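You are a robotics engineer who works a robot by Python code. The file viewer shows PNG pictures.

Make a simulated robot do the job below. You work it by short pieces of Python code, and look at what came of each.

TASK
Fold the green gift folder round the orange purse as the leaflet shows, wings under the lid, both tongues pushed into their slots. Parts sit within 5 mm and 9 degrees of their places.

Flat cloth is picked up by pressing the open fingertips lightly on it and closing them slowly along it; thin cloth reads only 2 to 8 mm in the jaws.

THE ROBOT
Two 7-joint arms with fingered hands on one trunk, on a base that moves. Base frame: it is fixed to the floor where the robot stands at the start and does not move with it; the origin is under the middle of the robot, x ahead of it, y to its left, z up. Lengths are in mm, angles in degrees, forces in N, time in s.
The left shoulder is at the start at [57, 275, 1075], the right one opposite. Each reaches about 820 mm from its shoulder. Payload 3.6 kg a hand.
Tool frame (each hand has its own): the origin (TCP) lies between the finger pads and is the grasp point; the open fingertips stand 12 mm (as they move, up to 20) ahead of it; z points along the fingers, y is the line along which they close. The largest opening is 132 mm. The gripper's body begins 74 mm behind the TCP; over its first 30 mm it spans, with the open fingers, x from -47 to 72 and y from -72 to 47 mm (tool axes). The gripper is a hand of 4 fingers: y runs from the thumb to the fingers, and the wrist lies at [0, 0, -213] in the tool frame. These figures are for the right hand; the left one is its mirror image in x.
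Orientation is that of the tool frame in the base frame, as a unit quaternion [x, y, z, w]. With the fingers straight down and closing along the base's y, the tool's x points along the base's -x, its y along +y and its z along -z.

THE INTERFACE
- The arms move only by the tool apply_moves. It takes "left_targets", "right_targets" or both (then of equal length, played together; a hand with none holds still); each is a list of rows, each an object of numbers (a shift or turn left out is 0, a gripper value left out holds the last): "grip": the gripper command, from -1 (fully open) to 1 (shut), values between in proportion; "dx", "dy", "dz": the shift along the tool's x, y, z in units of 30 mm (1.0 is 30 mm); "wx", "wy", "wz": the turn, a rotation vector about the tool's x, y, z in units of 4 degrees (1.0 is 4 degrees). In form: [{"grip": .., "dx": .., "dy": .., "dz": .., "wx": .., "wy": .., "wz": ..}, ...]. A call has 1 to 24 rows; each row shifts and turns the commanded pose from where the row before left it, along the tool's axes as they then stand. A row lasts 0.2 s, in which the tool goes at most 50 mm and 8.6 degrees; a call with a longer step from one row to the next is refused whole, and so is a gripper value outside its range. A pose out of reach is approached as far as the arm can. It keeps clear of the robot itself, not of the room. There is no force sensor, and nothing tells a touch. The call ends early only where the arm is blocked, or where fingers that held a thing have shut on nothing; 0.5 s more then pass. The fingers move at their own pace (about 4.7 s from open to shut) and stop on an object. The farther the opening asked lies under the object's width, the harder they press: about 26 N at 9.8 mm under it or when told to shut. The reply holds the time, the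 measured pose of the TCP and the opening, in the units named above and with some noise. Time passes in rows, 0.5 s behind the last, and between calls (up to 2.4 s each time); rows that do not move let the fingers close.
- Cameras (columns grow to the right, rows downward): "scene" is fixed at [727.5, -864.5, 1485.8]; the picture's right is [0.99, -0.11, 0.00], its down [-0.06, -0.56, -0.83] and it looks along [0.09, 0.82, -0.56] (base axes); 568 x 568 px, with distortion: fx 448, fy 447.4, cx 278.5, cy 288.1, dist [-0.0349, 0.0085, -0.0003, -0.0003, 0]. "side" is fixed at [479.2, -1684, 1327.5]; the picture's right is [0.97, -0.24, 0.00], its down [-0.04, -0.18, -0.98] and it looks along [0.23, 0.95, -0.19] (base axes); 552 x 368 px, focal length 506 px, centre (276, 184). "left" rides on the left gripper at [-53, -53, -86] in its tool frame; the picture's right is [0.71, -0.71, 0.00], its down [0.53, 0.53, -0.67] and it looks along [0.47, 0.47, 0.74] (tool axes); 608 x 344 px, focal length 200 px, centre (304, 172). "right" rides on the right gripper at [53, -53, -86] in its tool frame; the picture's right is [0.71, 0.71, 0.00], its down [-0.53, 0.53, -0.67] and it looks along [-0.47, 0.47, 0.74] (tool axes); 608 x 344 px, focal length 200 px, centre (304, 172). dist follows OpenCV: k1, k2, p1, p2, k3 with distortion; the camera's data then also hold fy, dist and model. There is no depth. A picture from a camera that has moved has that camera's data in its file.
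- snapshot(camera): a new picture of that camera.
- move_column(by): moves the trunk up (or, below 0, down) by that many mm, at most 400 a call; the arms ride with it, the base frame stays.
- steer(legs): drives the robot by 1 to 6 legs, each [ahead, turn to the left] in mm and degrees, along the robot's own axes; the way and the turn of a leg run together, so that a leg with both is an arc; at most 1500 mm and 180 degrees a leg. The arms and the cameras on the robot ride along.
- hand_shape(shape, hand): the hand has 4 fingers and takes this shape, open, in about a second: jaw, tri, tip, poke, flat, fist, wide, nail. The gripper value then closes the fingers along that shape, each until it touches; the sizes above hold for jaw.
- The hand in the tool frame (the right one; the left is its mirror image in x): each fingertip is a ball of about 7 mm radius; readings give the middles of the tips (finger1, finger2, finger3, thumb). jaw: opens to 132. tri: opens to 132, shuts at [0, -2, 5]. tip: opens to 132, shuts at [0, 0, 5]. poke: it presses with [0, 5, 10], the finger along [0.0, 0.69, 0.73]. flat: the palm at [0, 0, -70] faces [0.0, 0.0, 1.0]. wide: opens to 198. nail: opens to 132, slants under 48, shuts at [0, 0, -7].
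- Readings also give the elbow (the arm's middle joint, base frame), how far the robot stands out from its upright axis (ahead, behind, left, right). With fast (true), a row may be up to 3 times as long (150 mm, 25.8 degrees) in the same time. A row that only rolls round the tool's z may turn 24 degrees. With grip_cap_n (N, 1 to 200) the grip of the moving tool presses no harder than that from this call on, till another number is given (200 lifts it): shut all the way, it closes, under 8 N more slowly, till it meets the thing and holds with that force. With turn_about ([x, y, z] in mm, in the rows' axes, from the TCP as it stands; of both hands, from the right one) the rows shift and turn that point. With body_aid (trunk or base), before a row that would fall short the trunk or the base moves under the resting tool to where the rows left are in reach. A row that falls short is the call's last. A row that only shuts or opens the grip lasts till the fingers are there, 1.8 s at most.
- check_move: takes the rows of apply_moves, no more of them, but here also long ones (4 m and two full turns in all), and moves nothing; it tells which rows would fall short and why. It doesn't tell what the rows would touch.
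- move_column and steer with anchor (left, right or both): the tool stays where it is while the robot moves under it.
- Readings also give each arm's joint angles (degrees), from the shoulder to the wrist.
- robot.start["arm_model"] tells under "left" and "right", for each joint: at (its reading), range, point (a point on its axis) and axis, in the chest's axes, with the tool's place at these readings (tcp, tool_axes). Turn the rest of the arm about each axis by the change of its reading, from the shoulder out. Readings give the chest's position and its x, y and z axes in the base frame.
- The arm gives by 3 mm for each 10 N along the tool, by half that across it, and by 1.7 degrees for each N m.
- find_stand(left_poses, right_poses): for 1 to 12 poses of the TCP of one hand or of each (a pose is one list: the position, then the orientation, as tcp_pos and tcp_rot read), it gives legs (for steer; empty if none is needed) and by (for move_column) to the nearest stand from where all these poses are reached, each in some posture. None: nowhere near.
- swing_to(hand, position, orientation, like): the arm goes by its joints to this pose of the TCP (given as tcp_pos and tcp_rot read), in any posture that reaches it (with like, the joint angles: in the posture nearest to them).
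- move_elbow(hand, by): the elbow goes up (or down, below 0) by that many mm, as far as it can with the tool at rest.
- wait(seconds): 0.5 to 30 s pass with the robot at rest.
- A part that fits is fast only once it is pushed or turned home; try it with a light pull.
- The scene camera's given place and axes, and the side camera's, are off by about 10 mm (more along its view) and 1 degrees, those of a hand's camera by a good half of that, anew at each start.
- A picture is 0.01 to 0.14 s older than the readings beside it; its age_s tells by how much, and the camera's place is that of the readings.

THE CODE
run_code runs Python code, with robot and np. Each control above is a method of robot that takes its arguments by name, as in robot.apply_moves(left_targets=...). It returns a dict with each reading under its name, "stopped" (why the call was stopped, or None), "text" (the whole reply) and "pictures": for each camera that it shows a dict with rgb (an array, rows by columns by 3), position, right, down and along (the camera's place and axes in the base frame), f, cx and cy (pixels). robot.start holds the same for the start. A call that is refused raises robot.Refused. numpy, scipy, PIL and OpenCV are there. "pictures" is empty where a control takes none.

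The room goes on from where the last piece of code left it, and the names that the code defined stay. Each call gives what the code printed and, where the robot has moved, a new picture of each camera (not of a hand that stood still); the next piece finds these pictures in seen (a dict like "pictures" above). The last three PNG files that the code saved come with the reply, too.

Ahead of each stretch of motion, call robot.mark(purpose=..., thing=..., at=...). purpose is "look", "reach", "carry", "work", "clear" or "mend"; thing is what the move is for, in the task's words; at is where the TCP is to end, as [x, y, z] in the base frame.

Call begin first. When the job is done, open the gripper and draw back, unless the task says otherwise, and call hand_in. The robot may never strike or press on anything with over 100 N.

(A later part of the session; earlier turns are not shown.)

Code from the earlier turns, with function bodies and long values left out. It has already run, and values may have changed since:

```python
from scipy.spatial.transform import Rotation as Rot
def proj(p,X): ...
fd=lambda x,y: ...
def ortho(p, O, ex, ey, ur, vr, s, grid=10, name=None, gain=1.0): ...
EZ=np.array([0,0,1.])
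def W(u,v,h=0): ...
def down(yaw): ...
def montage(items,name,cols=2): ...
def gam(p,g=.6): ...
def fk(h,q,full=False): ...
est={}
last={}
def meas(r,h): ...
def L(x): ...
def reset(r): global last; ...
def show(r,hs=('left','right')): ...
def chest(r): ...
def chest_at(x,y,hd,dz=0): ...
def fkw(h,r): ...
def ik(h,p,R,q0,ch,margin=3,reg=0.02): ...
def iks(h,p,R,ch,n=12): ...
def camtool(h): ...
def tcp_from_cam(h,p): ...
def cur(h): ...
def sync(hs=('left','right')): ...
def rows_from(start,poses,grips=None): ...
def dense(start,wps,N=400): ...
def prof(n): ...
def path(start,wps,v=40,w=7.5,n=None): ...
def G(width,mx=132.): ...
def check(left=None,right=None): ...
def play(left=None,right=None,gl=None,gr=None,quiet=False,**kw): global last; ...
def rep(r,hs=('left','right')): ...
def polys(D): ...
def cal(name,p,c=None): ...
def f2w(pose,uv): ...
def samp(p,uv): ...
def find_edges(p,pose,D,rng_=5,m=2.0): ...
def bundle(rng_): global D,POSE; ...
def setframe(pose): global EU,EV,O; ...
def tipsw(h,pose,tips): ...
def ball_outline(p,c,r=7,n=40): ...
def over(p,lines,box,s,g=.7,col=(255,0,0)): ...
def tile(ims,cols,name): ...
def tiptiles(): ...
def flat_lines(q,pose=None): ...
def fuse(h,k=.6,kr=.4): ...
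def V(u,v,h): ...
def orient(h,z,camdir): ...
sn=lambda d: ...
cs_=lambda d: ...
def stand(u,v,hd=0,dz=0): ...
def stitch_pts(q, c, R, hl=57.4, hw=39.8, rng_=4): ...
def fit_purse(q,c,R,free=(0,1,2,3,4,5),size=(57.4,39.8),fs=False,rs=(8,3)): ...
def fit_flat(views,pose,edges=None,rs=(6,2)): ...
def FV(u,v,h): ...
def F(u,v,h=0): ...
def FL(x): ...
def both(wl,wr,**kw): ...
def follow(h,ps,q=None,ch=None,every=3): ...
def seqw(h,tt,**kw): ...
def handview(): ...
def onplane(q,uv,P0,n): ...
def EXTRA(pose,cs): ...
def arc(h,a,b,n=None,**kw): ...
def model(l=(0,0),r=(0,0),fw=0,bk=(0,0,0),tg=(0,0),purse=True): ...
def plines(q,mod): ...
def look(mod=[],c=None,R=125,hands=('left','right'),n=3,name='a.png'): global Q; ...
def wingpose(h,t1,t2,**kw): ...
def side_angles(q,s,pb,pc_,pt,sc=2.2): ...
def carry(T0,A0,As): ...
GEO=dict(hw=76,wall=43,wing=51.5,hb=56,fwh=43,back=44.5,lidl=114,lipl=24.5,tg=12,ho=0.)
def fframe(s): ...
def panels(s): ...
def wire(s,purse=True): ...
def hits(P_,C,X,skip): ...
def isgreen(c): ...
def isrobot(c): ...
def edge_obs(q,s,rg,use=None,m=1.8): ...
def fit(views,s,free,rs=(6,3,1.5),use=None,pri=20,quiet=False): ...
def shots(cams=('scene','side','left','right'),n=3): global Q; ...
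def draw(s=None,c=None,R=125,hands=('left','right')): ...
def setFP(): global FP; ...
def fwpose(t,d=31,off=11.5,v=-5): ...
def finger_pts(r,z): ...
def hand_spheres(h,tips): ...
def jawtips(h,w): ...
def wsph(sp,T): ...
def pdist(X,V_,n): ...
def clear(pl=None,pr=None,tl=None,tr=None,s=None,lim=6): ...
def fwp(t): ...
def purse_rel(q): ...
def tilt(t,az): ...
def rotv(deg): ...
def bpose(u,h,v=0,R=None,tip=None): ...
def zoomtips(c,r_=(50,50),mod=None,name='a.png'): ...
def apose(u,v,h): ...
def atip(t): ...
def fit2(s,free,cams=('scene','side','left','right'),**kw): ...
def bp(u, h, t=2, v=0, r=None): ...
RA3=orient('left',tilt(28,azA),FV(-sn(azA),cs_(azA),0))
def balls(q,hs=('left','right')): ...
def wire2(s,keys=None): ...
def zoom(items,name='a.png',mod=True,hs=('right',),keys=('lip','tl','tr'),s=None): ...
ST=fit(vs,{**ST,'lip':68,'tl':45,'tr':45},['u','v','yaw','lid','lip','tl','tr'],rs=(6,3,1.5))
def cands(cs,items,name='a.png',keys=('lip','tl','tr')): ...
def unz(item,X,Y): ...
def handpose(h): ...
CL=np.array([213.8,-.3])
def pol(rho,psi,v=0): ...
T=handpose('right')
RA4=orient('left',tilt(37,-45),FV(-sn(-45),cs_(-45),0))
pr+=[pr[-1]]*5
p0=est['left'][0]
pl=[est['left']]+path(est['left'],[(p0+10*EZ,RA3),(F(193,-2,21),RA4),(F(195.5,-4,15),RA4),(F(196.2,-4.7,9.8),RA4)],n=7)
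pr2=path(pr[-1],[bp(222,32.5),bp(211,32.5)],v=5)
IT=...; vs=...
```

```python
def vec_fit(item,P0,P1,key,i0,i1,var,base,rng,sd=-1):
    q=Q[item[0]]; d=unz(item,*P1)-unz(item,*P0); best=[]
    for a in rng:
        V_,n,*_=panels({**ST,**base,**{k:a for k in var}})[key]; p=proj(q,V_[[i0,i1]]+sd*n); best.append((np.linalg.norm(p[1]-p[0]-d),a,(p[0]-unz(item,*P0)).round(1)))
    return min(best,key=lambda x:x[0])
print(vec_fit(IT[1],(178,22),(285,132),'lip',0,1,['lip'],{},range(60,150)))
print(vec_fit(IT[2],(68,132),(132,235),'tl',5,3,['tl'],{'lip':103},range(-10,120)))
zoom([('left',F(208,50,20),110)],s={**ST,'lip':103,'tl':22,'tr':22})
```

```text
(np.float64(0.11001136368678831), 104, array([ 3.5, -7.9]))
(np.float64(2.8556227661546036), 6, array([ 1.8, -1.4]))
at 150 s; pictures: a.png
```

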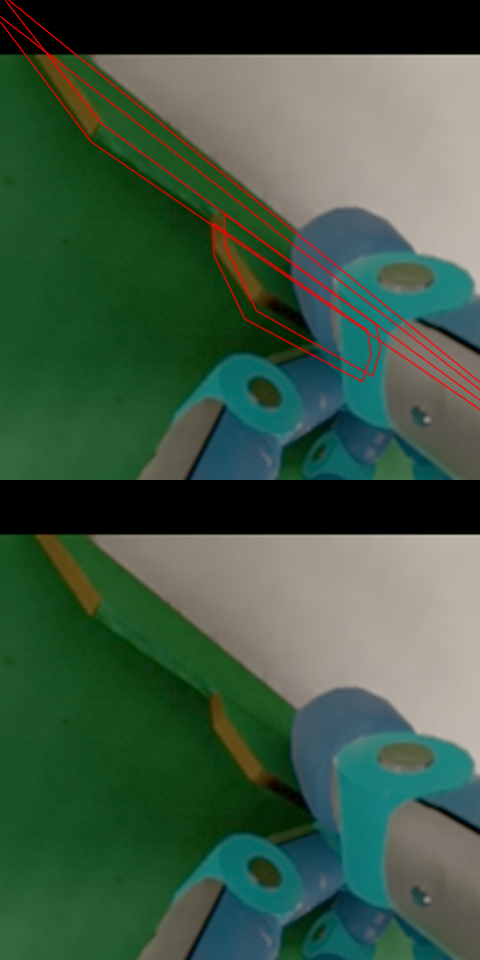

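```python
def about(T,c,Rw,d=0): return (c+Rw.apply(T[0]-c)+d,Rw*T[1])
def rotu(deg): return Rot.from_rotvec(FV(1,0,0)*np.radians(deg))
S0={**ST,'lip':0,'tl':0,'tr':0,'z':-30}
cA=F(195.5,-5,2.5)
for du,dv in((0,0),(10,6),(14,8),(18,10)):
    TA=about(est['left'],cA,rotv(-dv)*rotu(du)); TAr=(TA[0]+5*EZ,TA[1])
    pl,pr=both([TA],[bp(205,31.5,-12),bp(194,23,-11)],v=8)
    print(du,dv,FL(TA[0]+TA[1].apply([0,0,-100])).round(0),robot.check_move(left_targets=rows_from(est['left'],pl),right_targets=rows_from(est['right'],pr))['text'].split('\n')[0][:160]); follow('left',pl[-1:]); follow('right',pr[-1:])
    clear([TAr],[bp(196,24,-11)],tl=jawtips('left',0),s=S0,lim=20-6 if 0 else 6)
    l=FL(wsph(hand_spheres('left',last['left_fingertips']),TAr)[:,:3]); print('  thumb',l[[83,77,70,63]].round(0).tolist(),'low',l[[20,14,41,35,28]].round(1).tolist())
```

```text
0 0 [154.  38.  90.] every row is in reach
left 0 [131. -21.  10.] [ 100.    3.  -84.   52.  100.  -44. -138.] 0.0 elbow [-150.  282.  220.] wrist [ 53.  80. 180.]
right 0 [172. -22.  20.] [ 109.   41. -118.   61.  137.  -76.  -85.] 0.0 elbow [   1. -206.  314.] wrist [212. -27. 229.]
0 l[20]-table:1 r[83]-table:-1 hands((6), (41)):-5
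  thumb [[201.0, -5.0, 14.0], [209.0, -1.0, 26.0], [214.0, 11.0, 52.0], [197.0, 29.0, 87.0]] low [[198.6, -0.8, 8.8], [196.0, 13.9, 10.9], [192.8, -6.7, 9.7], [178.1, -4.3, 11.4], [153.2, 4.2, 23.4]]
10 6 [144.  22.  91.] every row is in reach
left 0 [130. -22.  10.] [ 105.    2.  -91.   57.   90.  -43. -126.] 0.0 elbow [-153.  268.  244.] wrist [ 29.  51. 183.]
right 0 [172. -22.  20.] [ 109.   41. -118.   61.  137.  -76.  -85.] 0.0 elbow [   1. -206.  314.] wrist [212. -27. 229.]
0 l[41]-table:1 r[83]-table:-1 hands((6), (39)):-0
  thumb [[200.0, -7.0, 15.0], [207.0, -4.0, 28.0], [209.0, 3.0, 56.0], [188.0, 15.0, 92.0]] low [[198.3, -1.1, 9.9], [195.3, 13.0, 14.1], [192.7, -7.1, 9.1], [177.8, -5.0, 9.6], [151.6, 1.3, 20.3]]
14 8 [141.  15.  91.] every row is in reach
left 0 [130. -23.  10.] [ 107.    1.  -93.   57.   86.  -44. -122.] 0.0 elbow [-154.  259.  251.] wrist [ 21.  39. 182.]
right 0 [172. -22.  20.] [ 109.   41. -118.   61.  137.  -76.  -85.] 0.0 elbow [   1. -206.  314.] wrist [212. -27. 229.]
0 l[41]-table:0 r[83]-table:-1 hands((6), (38)):2
  thumb [[200.0, -7.0, 15.0], [206.0, -5.0, 28.0], [207.0, -0.0, 57.0], [185.0, 9.0, 93.0]] low [[198.2, -1.2, 10.2], [194.9, 12.5, 15.3], [192.6, -7.2, 8.8], [177.7, -5.2, 9.0], [151.1, 0.1, 19.1]]
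18 10 [138.   9.  90.] every row is in reach
left 0 [129. -23.  10.] [ 109.   -1.  -95.   58.   82.  -46. -119.] 0.0 elbow [-156.  249.  256.] wrist [ 13.  26. 181.]
right 0 [172. -22.  20.] [ 109.   41. -118.   61.  137.  -76.  -85.] 0.0 elbow [   1. -206.  314.] wrist [212. -27. 229.]
0 l[41]-table:-0 r[83]-table:-1 hands((54), (20)):3
  thumb [[200.0, -8.0, 15.0], [205.0, -7.0, 29.0], [205.0, -4.0, 57.0], [182.0, 3.0, 93.0]] low [[198.1, -1.4, 10.6], [194.4, 11.9, 16.5], [192.6, -7.3, 8.6], [177.7, -5.5, 8.4], [150.7, -1.2, 17.9]]
at 150 s; pictures: scene, side
```

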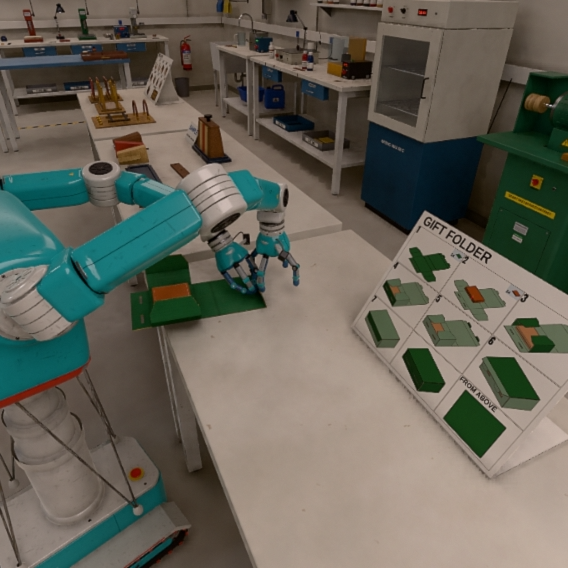

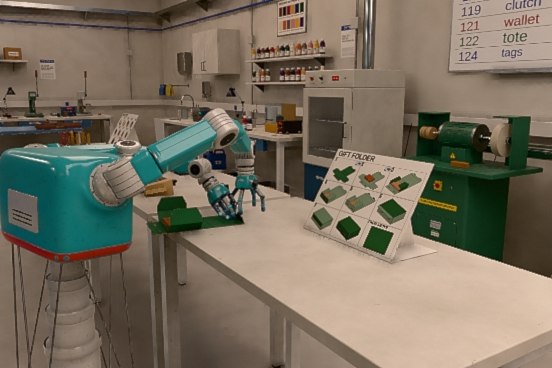

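```python
TA=about(est['left'],cA,rotv(-8)*rotu(14))
pl,pr=both([TA],[bp(209,32.5,-11),bp(201,30,-12)],v=4,w=4)
print(len(pl)); r=play(pl,pr)
def st():
    global vs
    vs=shots(); print('B',FL(tipsw('right',handpose('right'),last['right_fingertips'])).round(1).tolist()); print('A',FL(tipsw('left',handpose('left'),last['left_fingertips'])).round(1).tolist())
st()
IT=[('right',F(205,35,25),30),('right',F(205,-55,20),55),('left',F(205,50,20),90),('side',F(205,-40,20),12)]
cands([dict(lip=112,tl=40,tr=40),None],IT)
```

```text
8
t 152.6 chest [224.4, -44.1, 1053.7] ["left joints allow a turn about the tool's z of: [10.0, -230.0]", "right joints allow a turn about the tool's z of: [270.0, -90.0]"]
  left uvh [128.86 -23.04  13.69] err [-0.67 -0.11  4.01] rot err [-0.41 -0.05 -0.01] w 0.0 q [102.2, 1.4, -84.1, 59.0, 76.6, -50.1, -122.6] 
    tips [[-5.7, -0.3, 5.2], [0.5, 4.7, 5.2], [6.2, 0.2, 3.6], [-0.3, -3.5, 4.8]]
  right uvh [177.34 -23.3   27.  ] err [-1.42 -0.33  1.03] rot err [ 0.43  0.   -0.16] w 111.1 q [107.5, 41.6, -115.3, 57.9, 136.2, -79.7, -85.7] 
    tips [[63.4, 0.5, 4.9], [0.3, 64.4, 3.9], [-61.3, 0.0, 4.4], [-0.3, -61.1, 5.0]]
B [[197.3, -44.9, 31.3], [197.2, 44.9, 33.1], [284.2, 42.8, 14.0], [283.9, -43.5, 12.7]]
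A [[198.4, -2.3, 8.6], [193.4, -8.3, 7.0], [195.6, -13.5, 11.8], [200.1, -7.5, 11.7]]
at 153 s; pictures: scene, right, left, side, a.png
```

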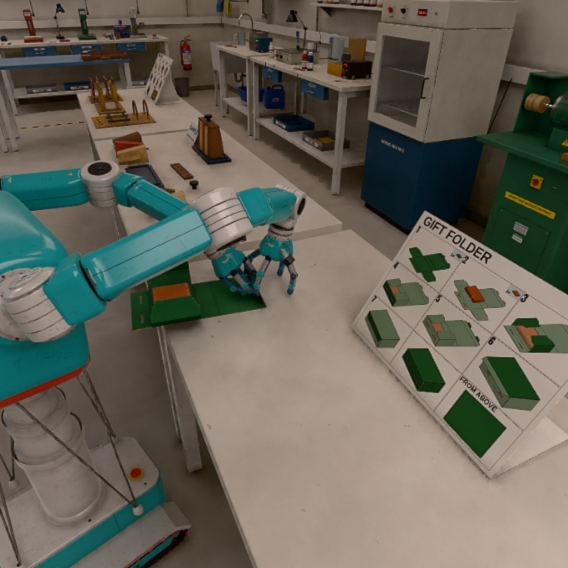

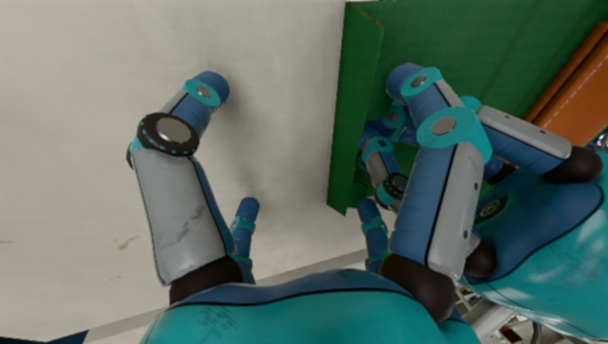

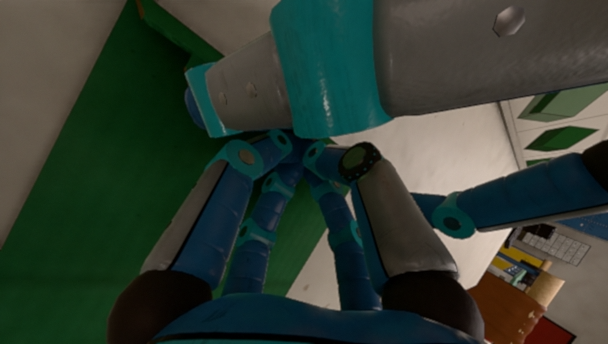

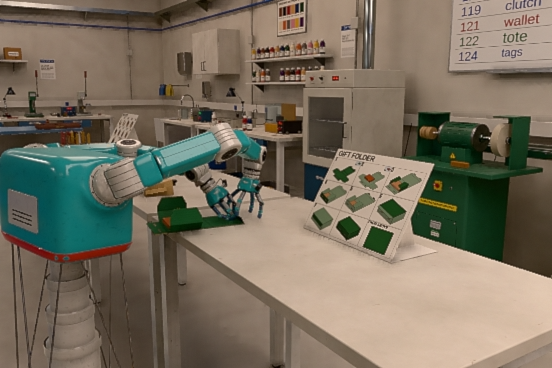

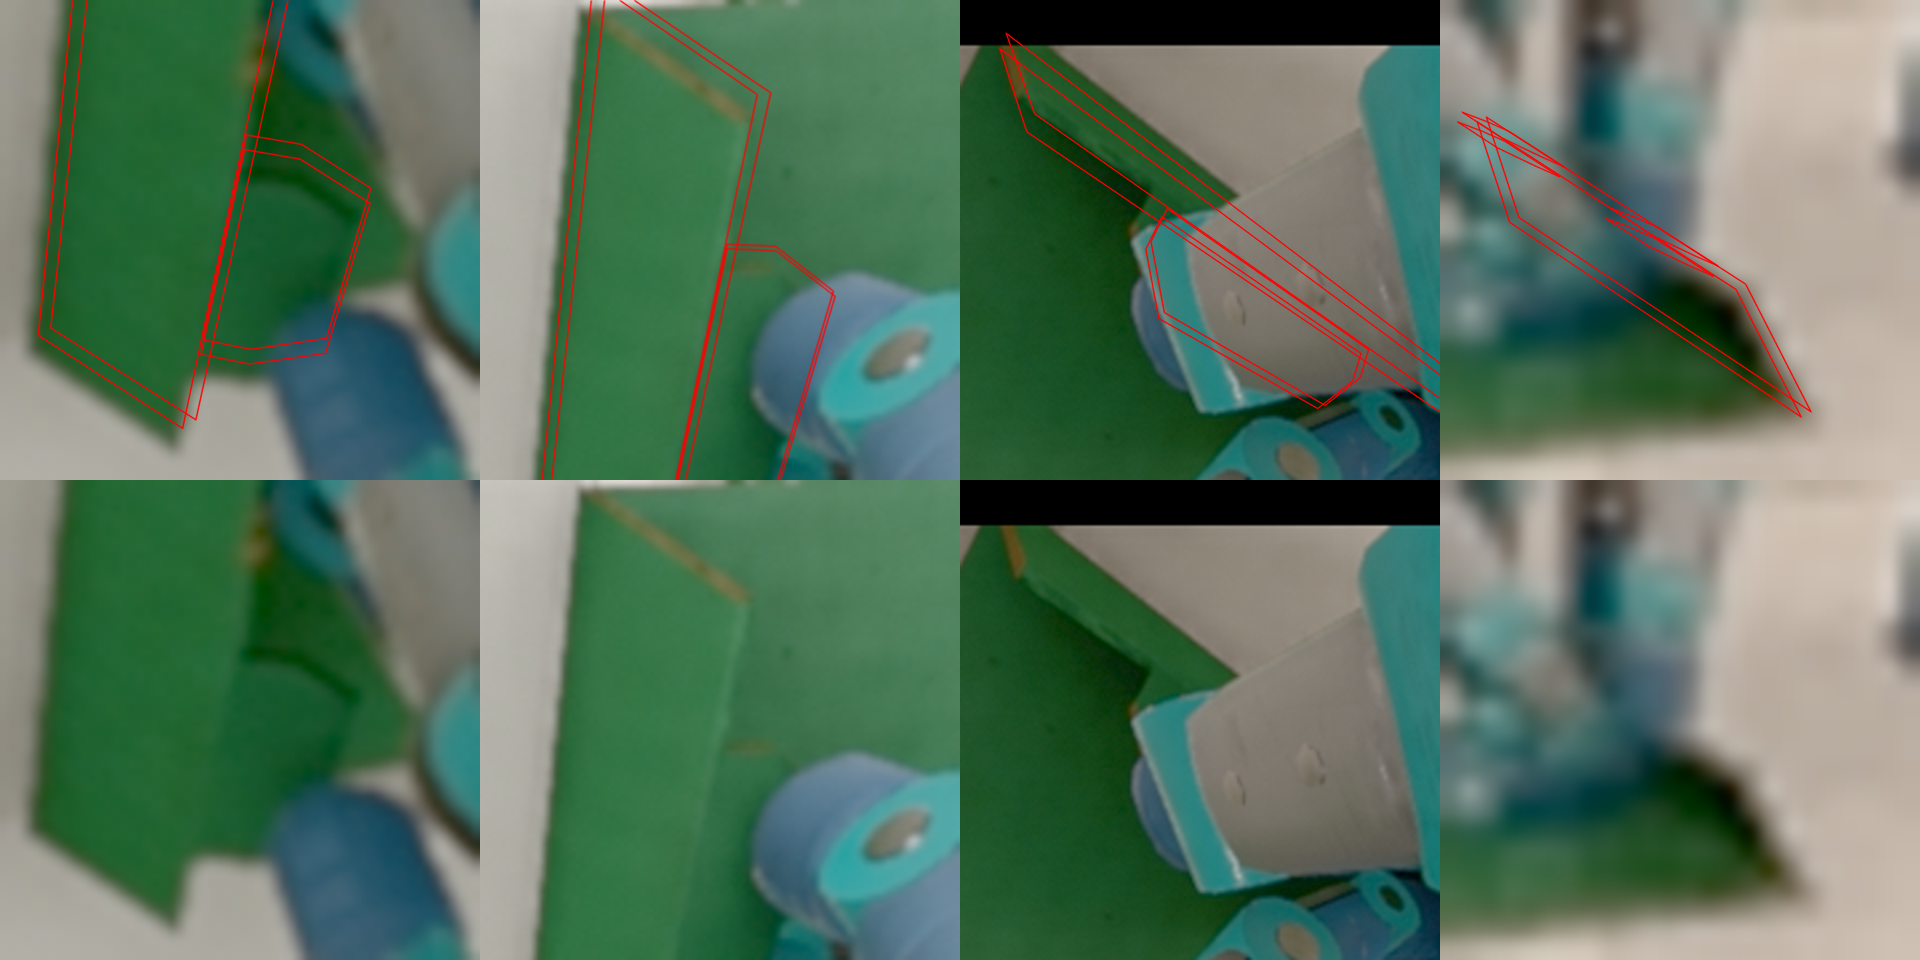

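```python
pr=path(est['right'],[bp(200.3,25,-9.5),bp(201,20.5,-7)],v=2.5,w=3)
clear([cur('left')]*2,[cur('right'),(pr[-1][0]+FV(-1.4,0,2.5),pr[-1][1])],s=S0,lim=4)
r=play(None,pr); st()
cands([dict(lip=105,tl=100,tr=100),None],IT)
```

```text
0 l[41]-table:0 hands((6), (41)):5
1 l[41]-table:0 hands((6), (39)):5
t 154.0 chest [224.4, -44.1, 1053.6] ["right joints allow a turn about the tool's z of: [260.0, -90.0]"]
  right uvh [176.58 -22.39  20.57] err [-2.37  0.61  0.33] rot err [0.21 0.11 0.26] w 107.1 q [109.4, 43.3, -116.6, 64.8, 132.4, -73.4, -81.8] 
    tips [[58.0, -0.3, 4.5], [0.6, 56.3, 5.5], [-61.3, 0.0, 4.4], [-0.2, -60.8, 5.6]]
B [[201.8, -41.8, 18.8], [202.1, 38.8, 17.9], [285.2, 42.9, 9.0], [285.0, -43.3, 7.7]]
A [[198.0, -3.9, 9.5], [193.2, -9.3, 7.6], [195.2, -15.2, 12.7], [199.7, -9.1, 12.6]]
at 155 s; pictures: scene, right, side, a.png
```

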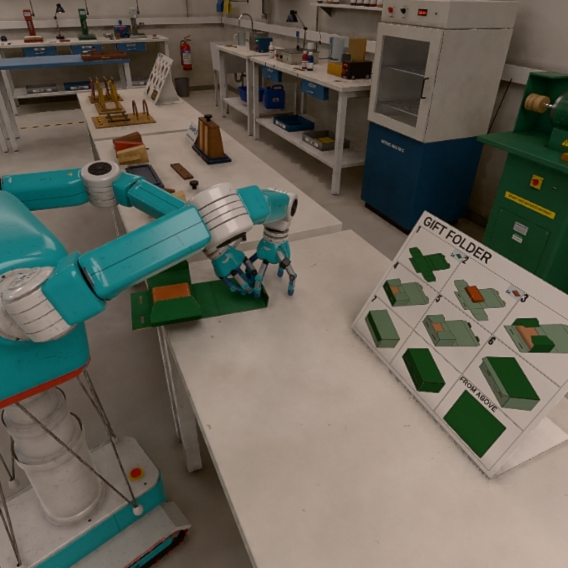

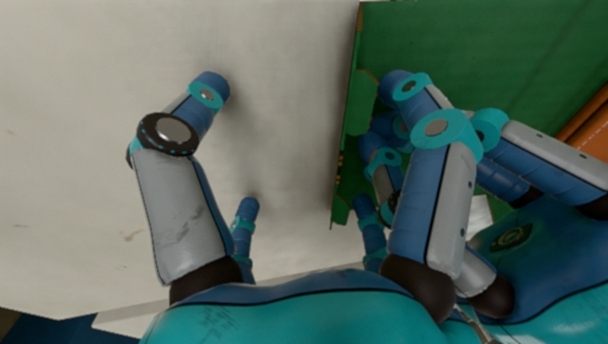

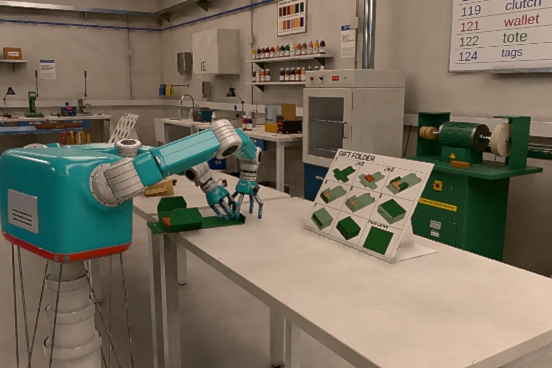

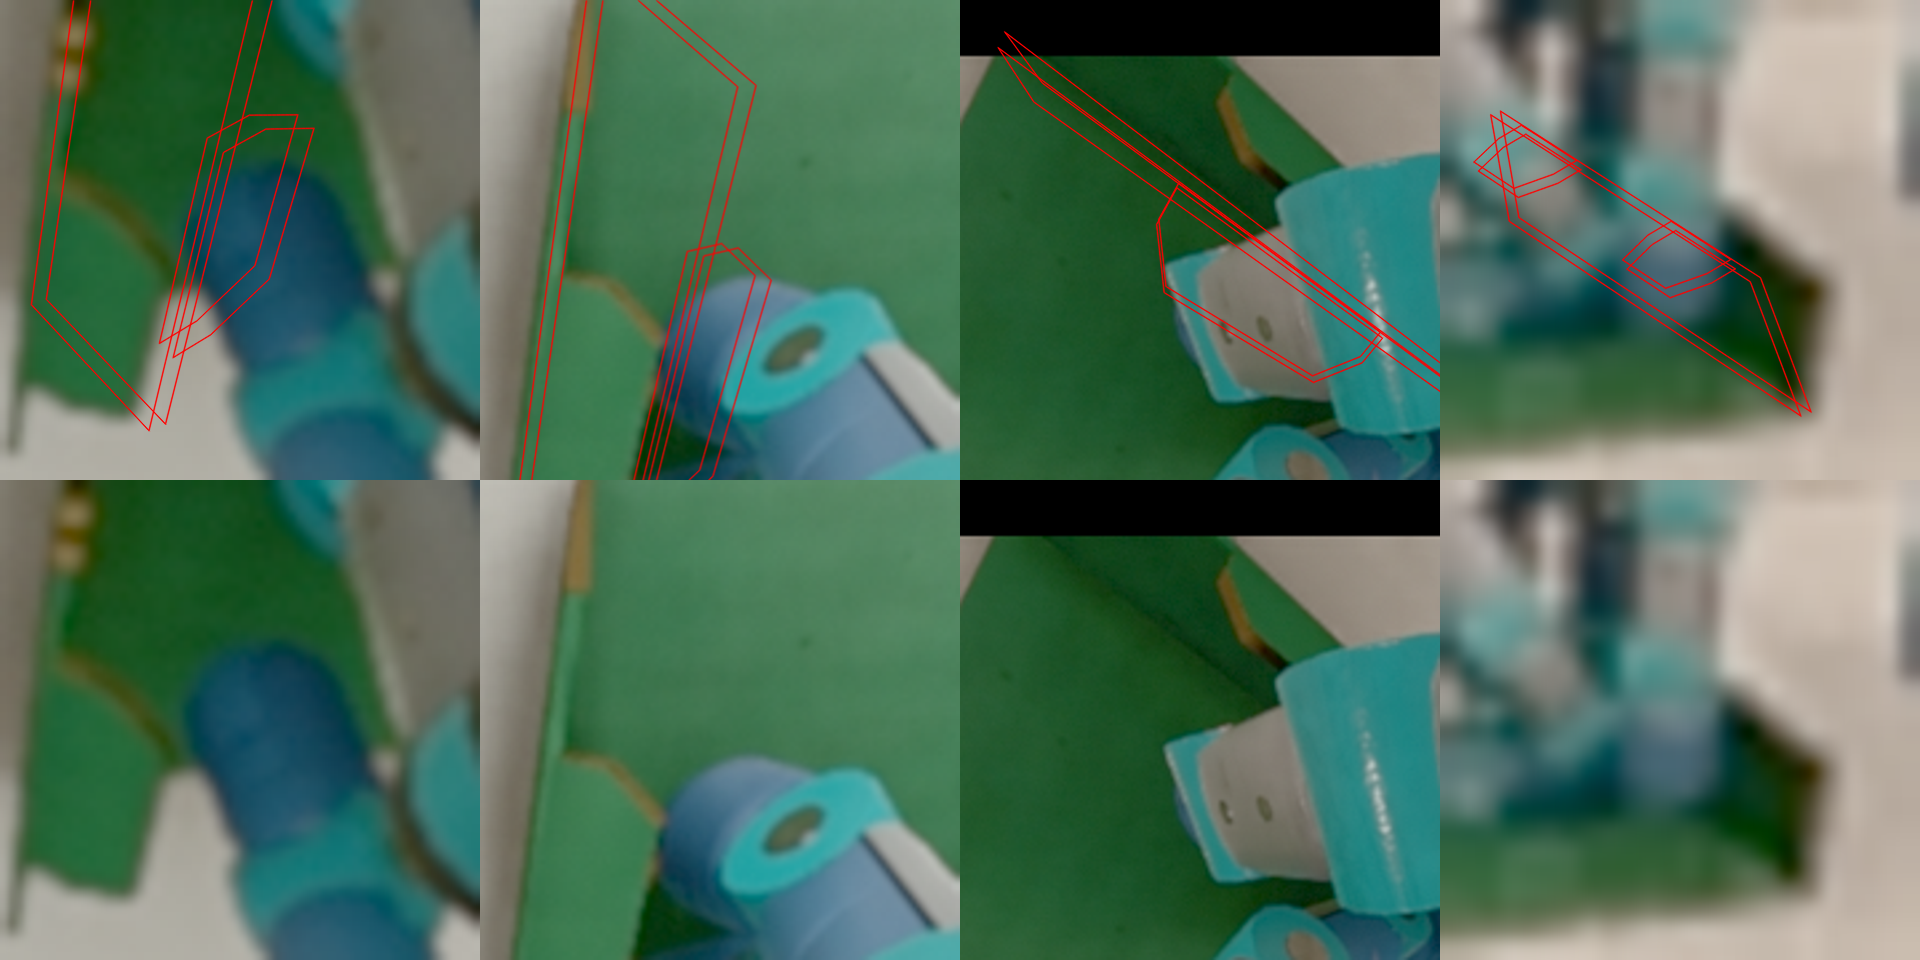

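```python
print(vec_fit(IT[1],(86,280),(170,350),'tr',0,2,['tr'],{'lip':70},range(-10,140)))
print(vec_fit(IT[0],(55,190),(165,290),'tl',0,2,['tl'],{'lip':70},range(-10,140)))
print(vec_fit(IT[2],(273,70),(300,152),'tl',5,3,['tl'],{'lip':70},range(-10,140)))
IT=[('right',F(215,40,25),25),('right',F(215,-50,22),55),('left',F(215,50,22),70),('side',F(215,-40,20),12)]
cands([dict(lip=70,tl=60,tr=60),dict(lip=70,tl=90,tr=90),None],IT)
```

```text
(np.float64(2.0449025992076213), 46, array([-3.5, -4.4]))
(np.float64(0.6487062828589337), 60, array([-0.4, -3.2]))
(np.float64(4.401129044413415), 61, array([2. , 0.6]))
at 155 s; pictures: a.png
```

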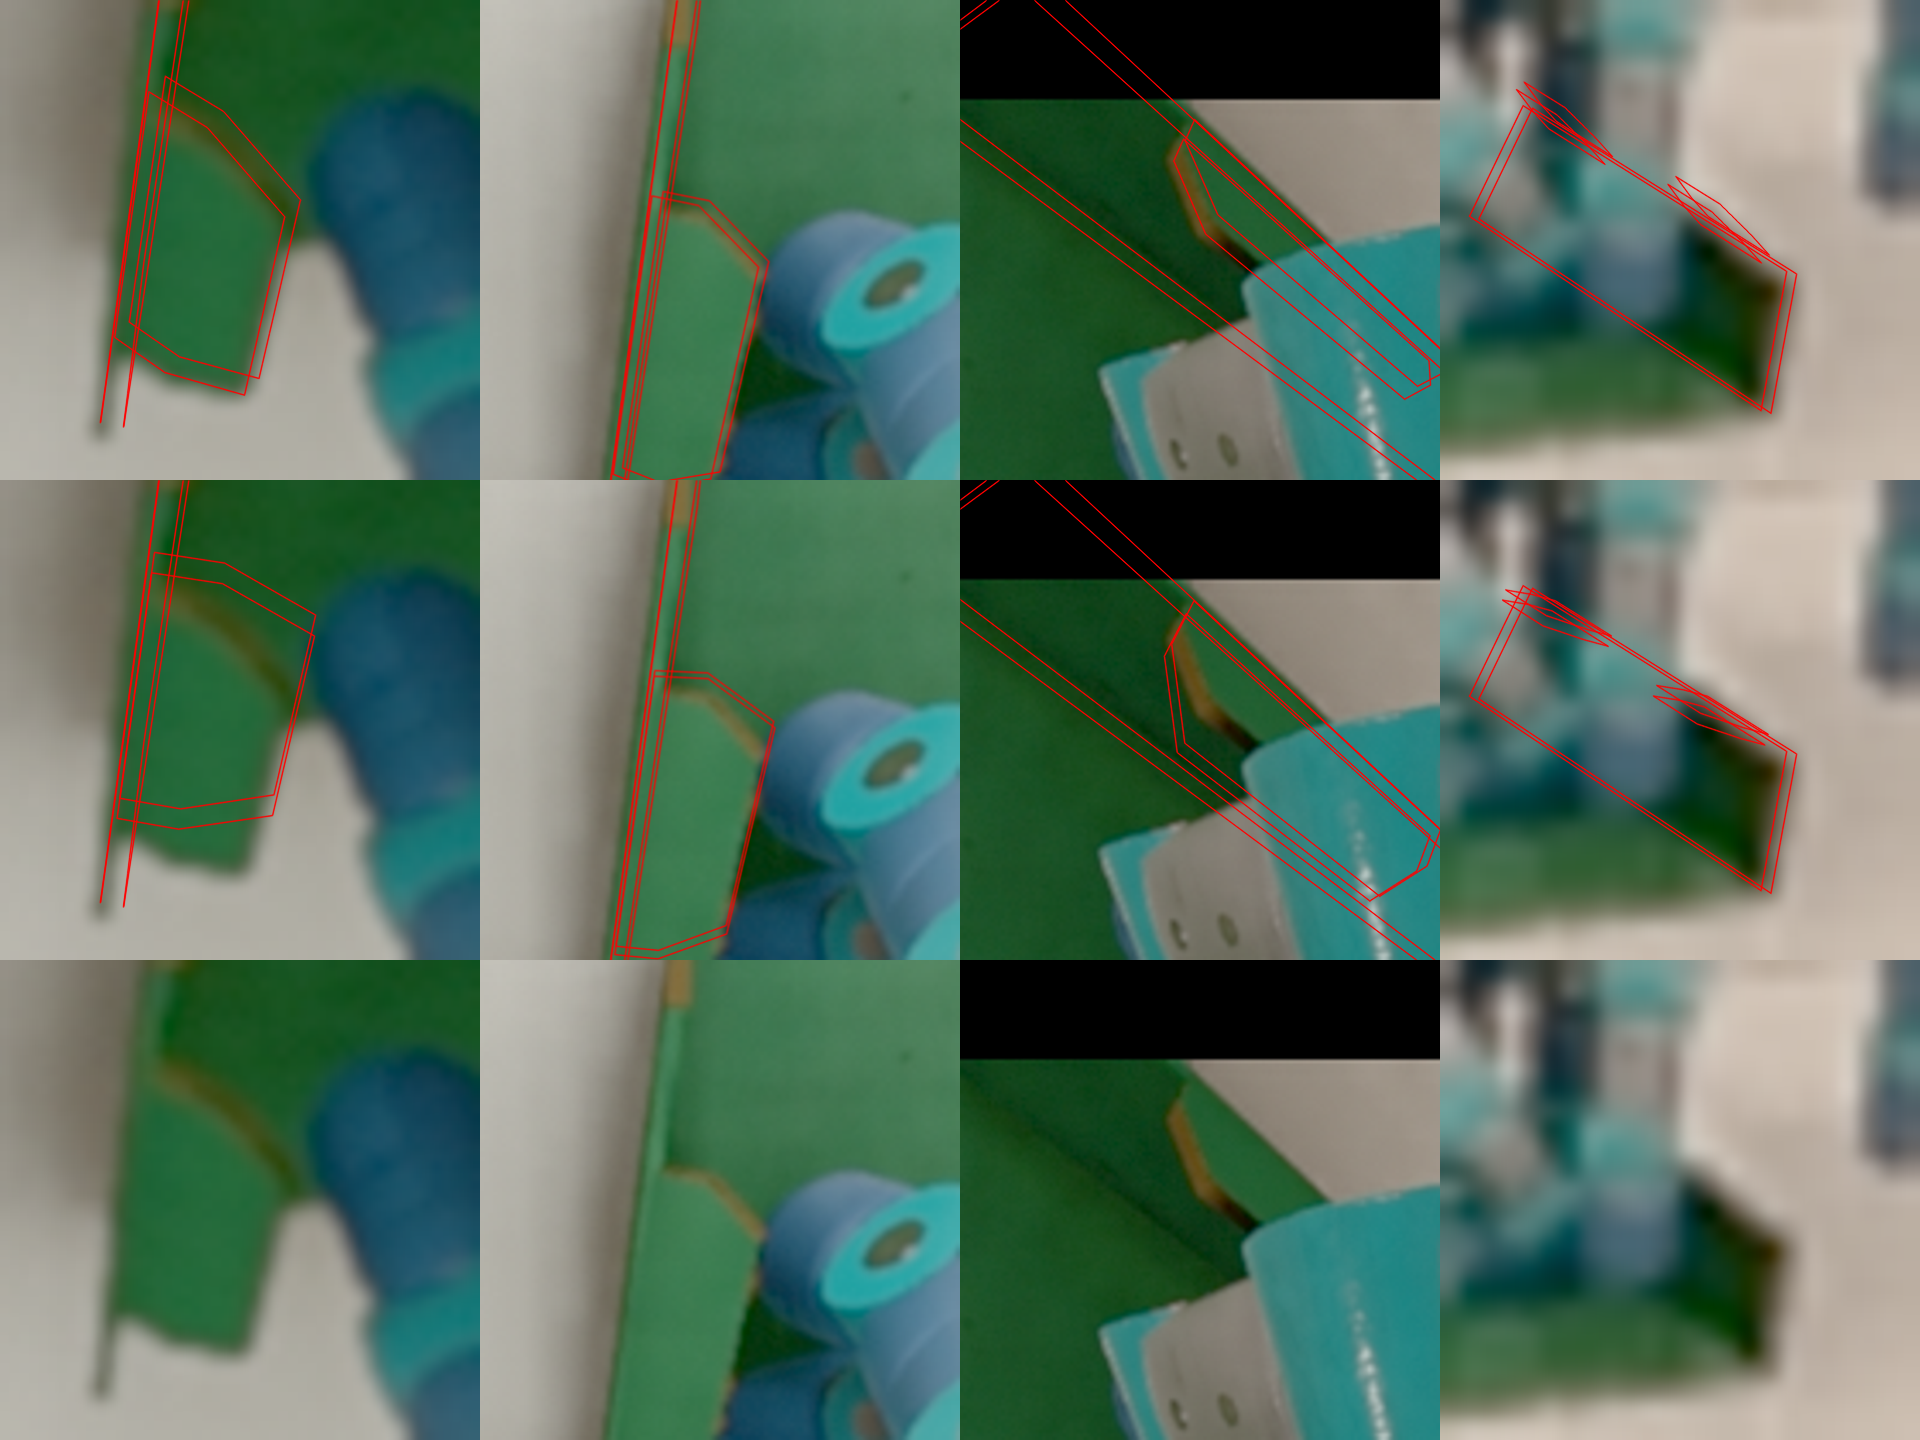

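```python
ST.update(lip=70,tl=58,tr=56)
wr=[bp(202,32,-8),bp(208,43,-9),bp(220,42.5,-10),bp(222,36.5,-10),bp(212,32.5,-10)]
pr=path(est['right'],wr,v=9)+[bp(206.5,30.5,-10),bp(203.5,28,-10),bp(203,25.5,-10),bp(204.5,24.5,-9.5),bp(207,25.3,-9),bp(210,26.2,-8)]
robot.mark(purpose='work',thing='gift folder: tongues',at=bp(231,8)[0].tolist())
r=play(None,pr); st()
IT=[('right',F(210,40,25),28),('right',F(210,-50,22),55),('left',F(210,50,22),80),('side',F(210,-40,20),12)]
cands([dict(lip=90,tl=103,tr=103),None],IT)
```

```text
t 157.9 chest [224.4, -44.4, 1052.1] ["right joints allow a turn about the tool's z of: [270.0, -90.0]"]
  right uvh [186.56 -23.68  24.95] err [-1.29  0.51 -0.23] rot err [0.04 0.22 0.09] w 108.1 q [108.4, 41.8, -116.0, 59.3, 133.6, -76.8, -84.6] 
    tips [[61.1, 0.3, 5.0], [0.0, 60.7, 4.6], [-61.3, 0.0, 4.4], [-0.2, -60.8, 5.6]]
B [[208.2, -42.7, 26.3], [208.6, 43.2, 26.6], [294.0, 43.7, 14.5], [293.8, -42.5, 13.3]]
A [[198.6, -1.3, 9.5], [192.1, -8.2, 8.6], [197.5, -16.8, 11.4], [203.2, -8.4, 14.4]]
at 158 s; pictures: scene, right, left, side, a.png
```

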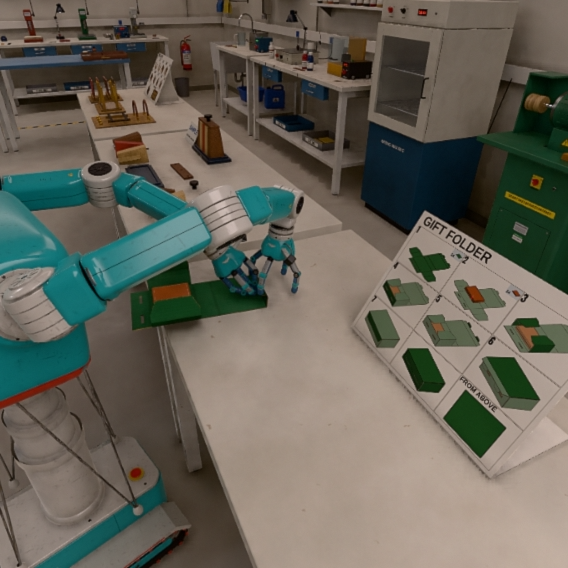

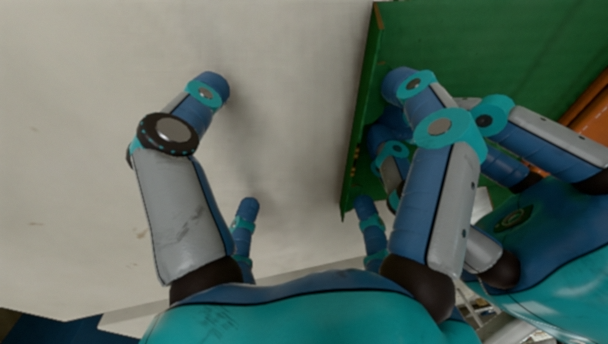

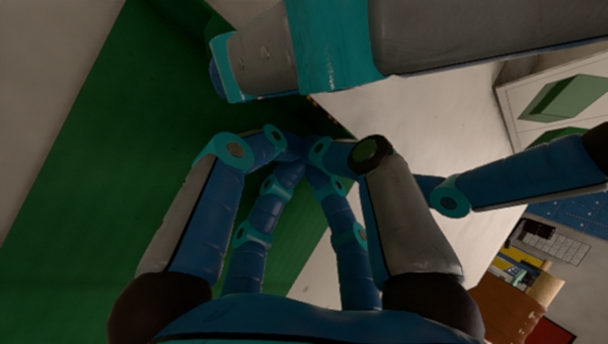

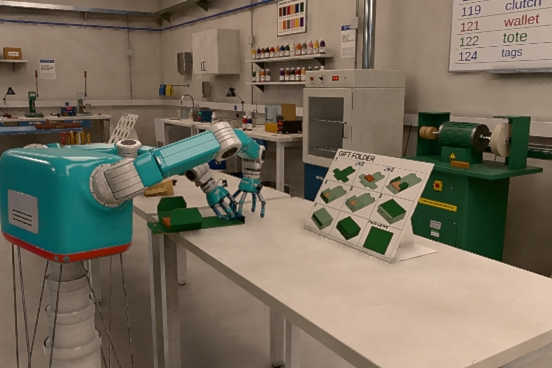

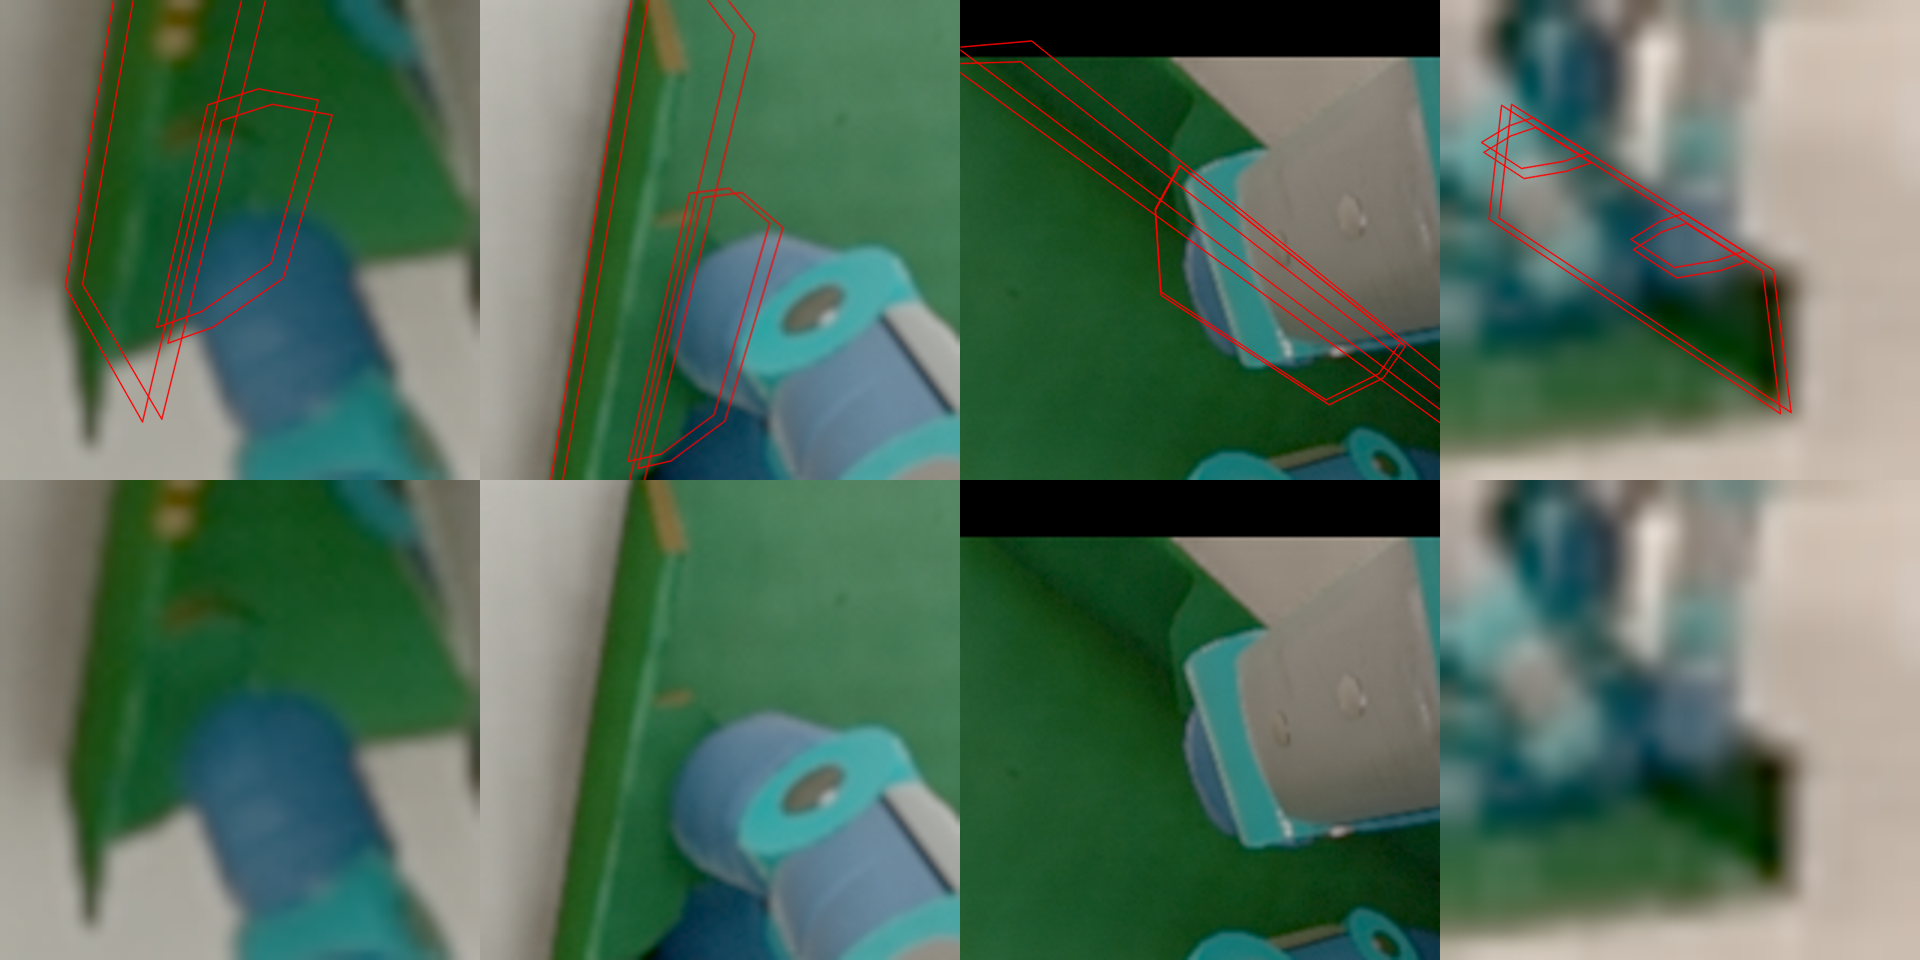

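```python
def pol2(rho,psi,t): return bp(214.5+1.2+rho*cs_(psi),-.3+rho*sn(psi),t)
pr=[pol2(27.5,97,-7.5),pol2(27.7,88,-6.5),pol2(27.4,77,-5),pol2(27,66,-3.5),pol2(26.7,56,-2),pol2(26.5,48,-1),pol2(26.4,43,0)]
r=play(None,pr); st()
IT=[('right',F(225,40,15),28),('right',F(225,-50,15),55),('left',F(225,40,15),80),('side',F(225,-40,15),12)]
cands([dict(lip=22,tl=120,tr=120),None],IT)
```

```text
t 159.9 chest [224.5, -44.3, 1052.1] ["right joints allow a turn about the tool's z of: [260.0, -90.0]"]
  right uvh [211.49 -28.96  21.27] err [-0.87 -1.5  -1.44] rot err [0.17 0.05 0.01] w 108.3 q [109.4, 42.4, -117.4, 61.6, 127.8, -70.4, -82.0] 
    tips [[59.3, 0.1, 5.2], [-0.6, 60.2, 6.3], [-61.3, 0.0, 4.4], [-0.2, -60.8, 5.6]]
B [[235.6, -43.0, 18.3], [235.5, 41.8, 17.5], [320.9, 42.2, 19.2], [320.7, -44.0, 17.8]]
A [[198.7, -1.1, 9.4], [192.2, -8.0, 8.5], [196.9, -17.0, 12.0], [202.8, -8.3, 13.4]]
at 161 s; pictures: scene, right, side, a.png
```

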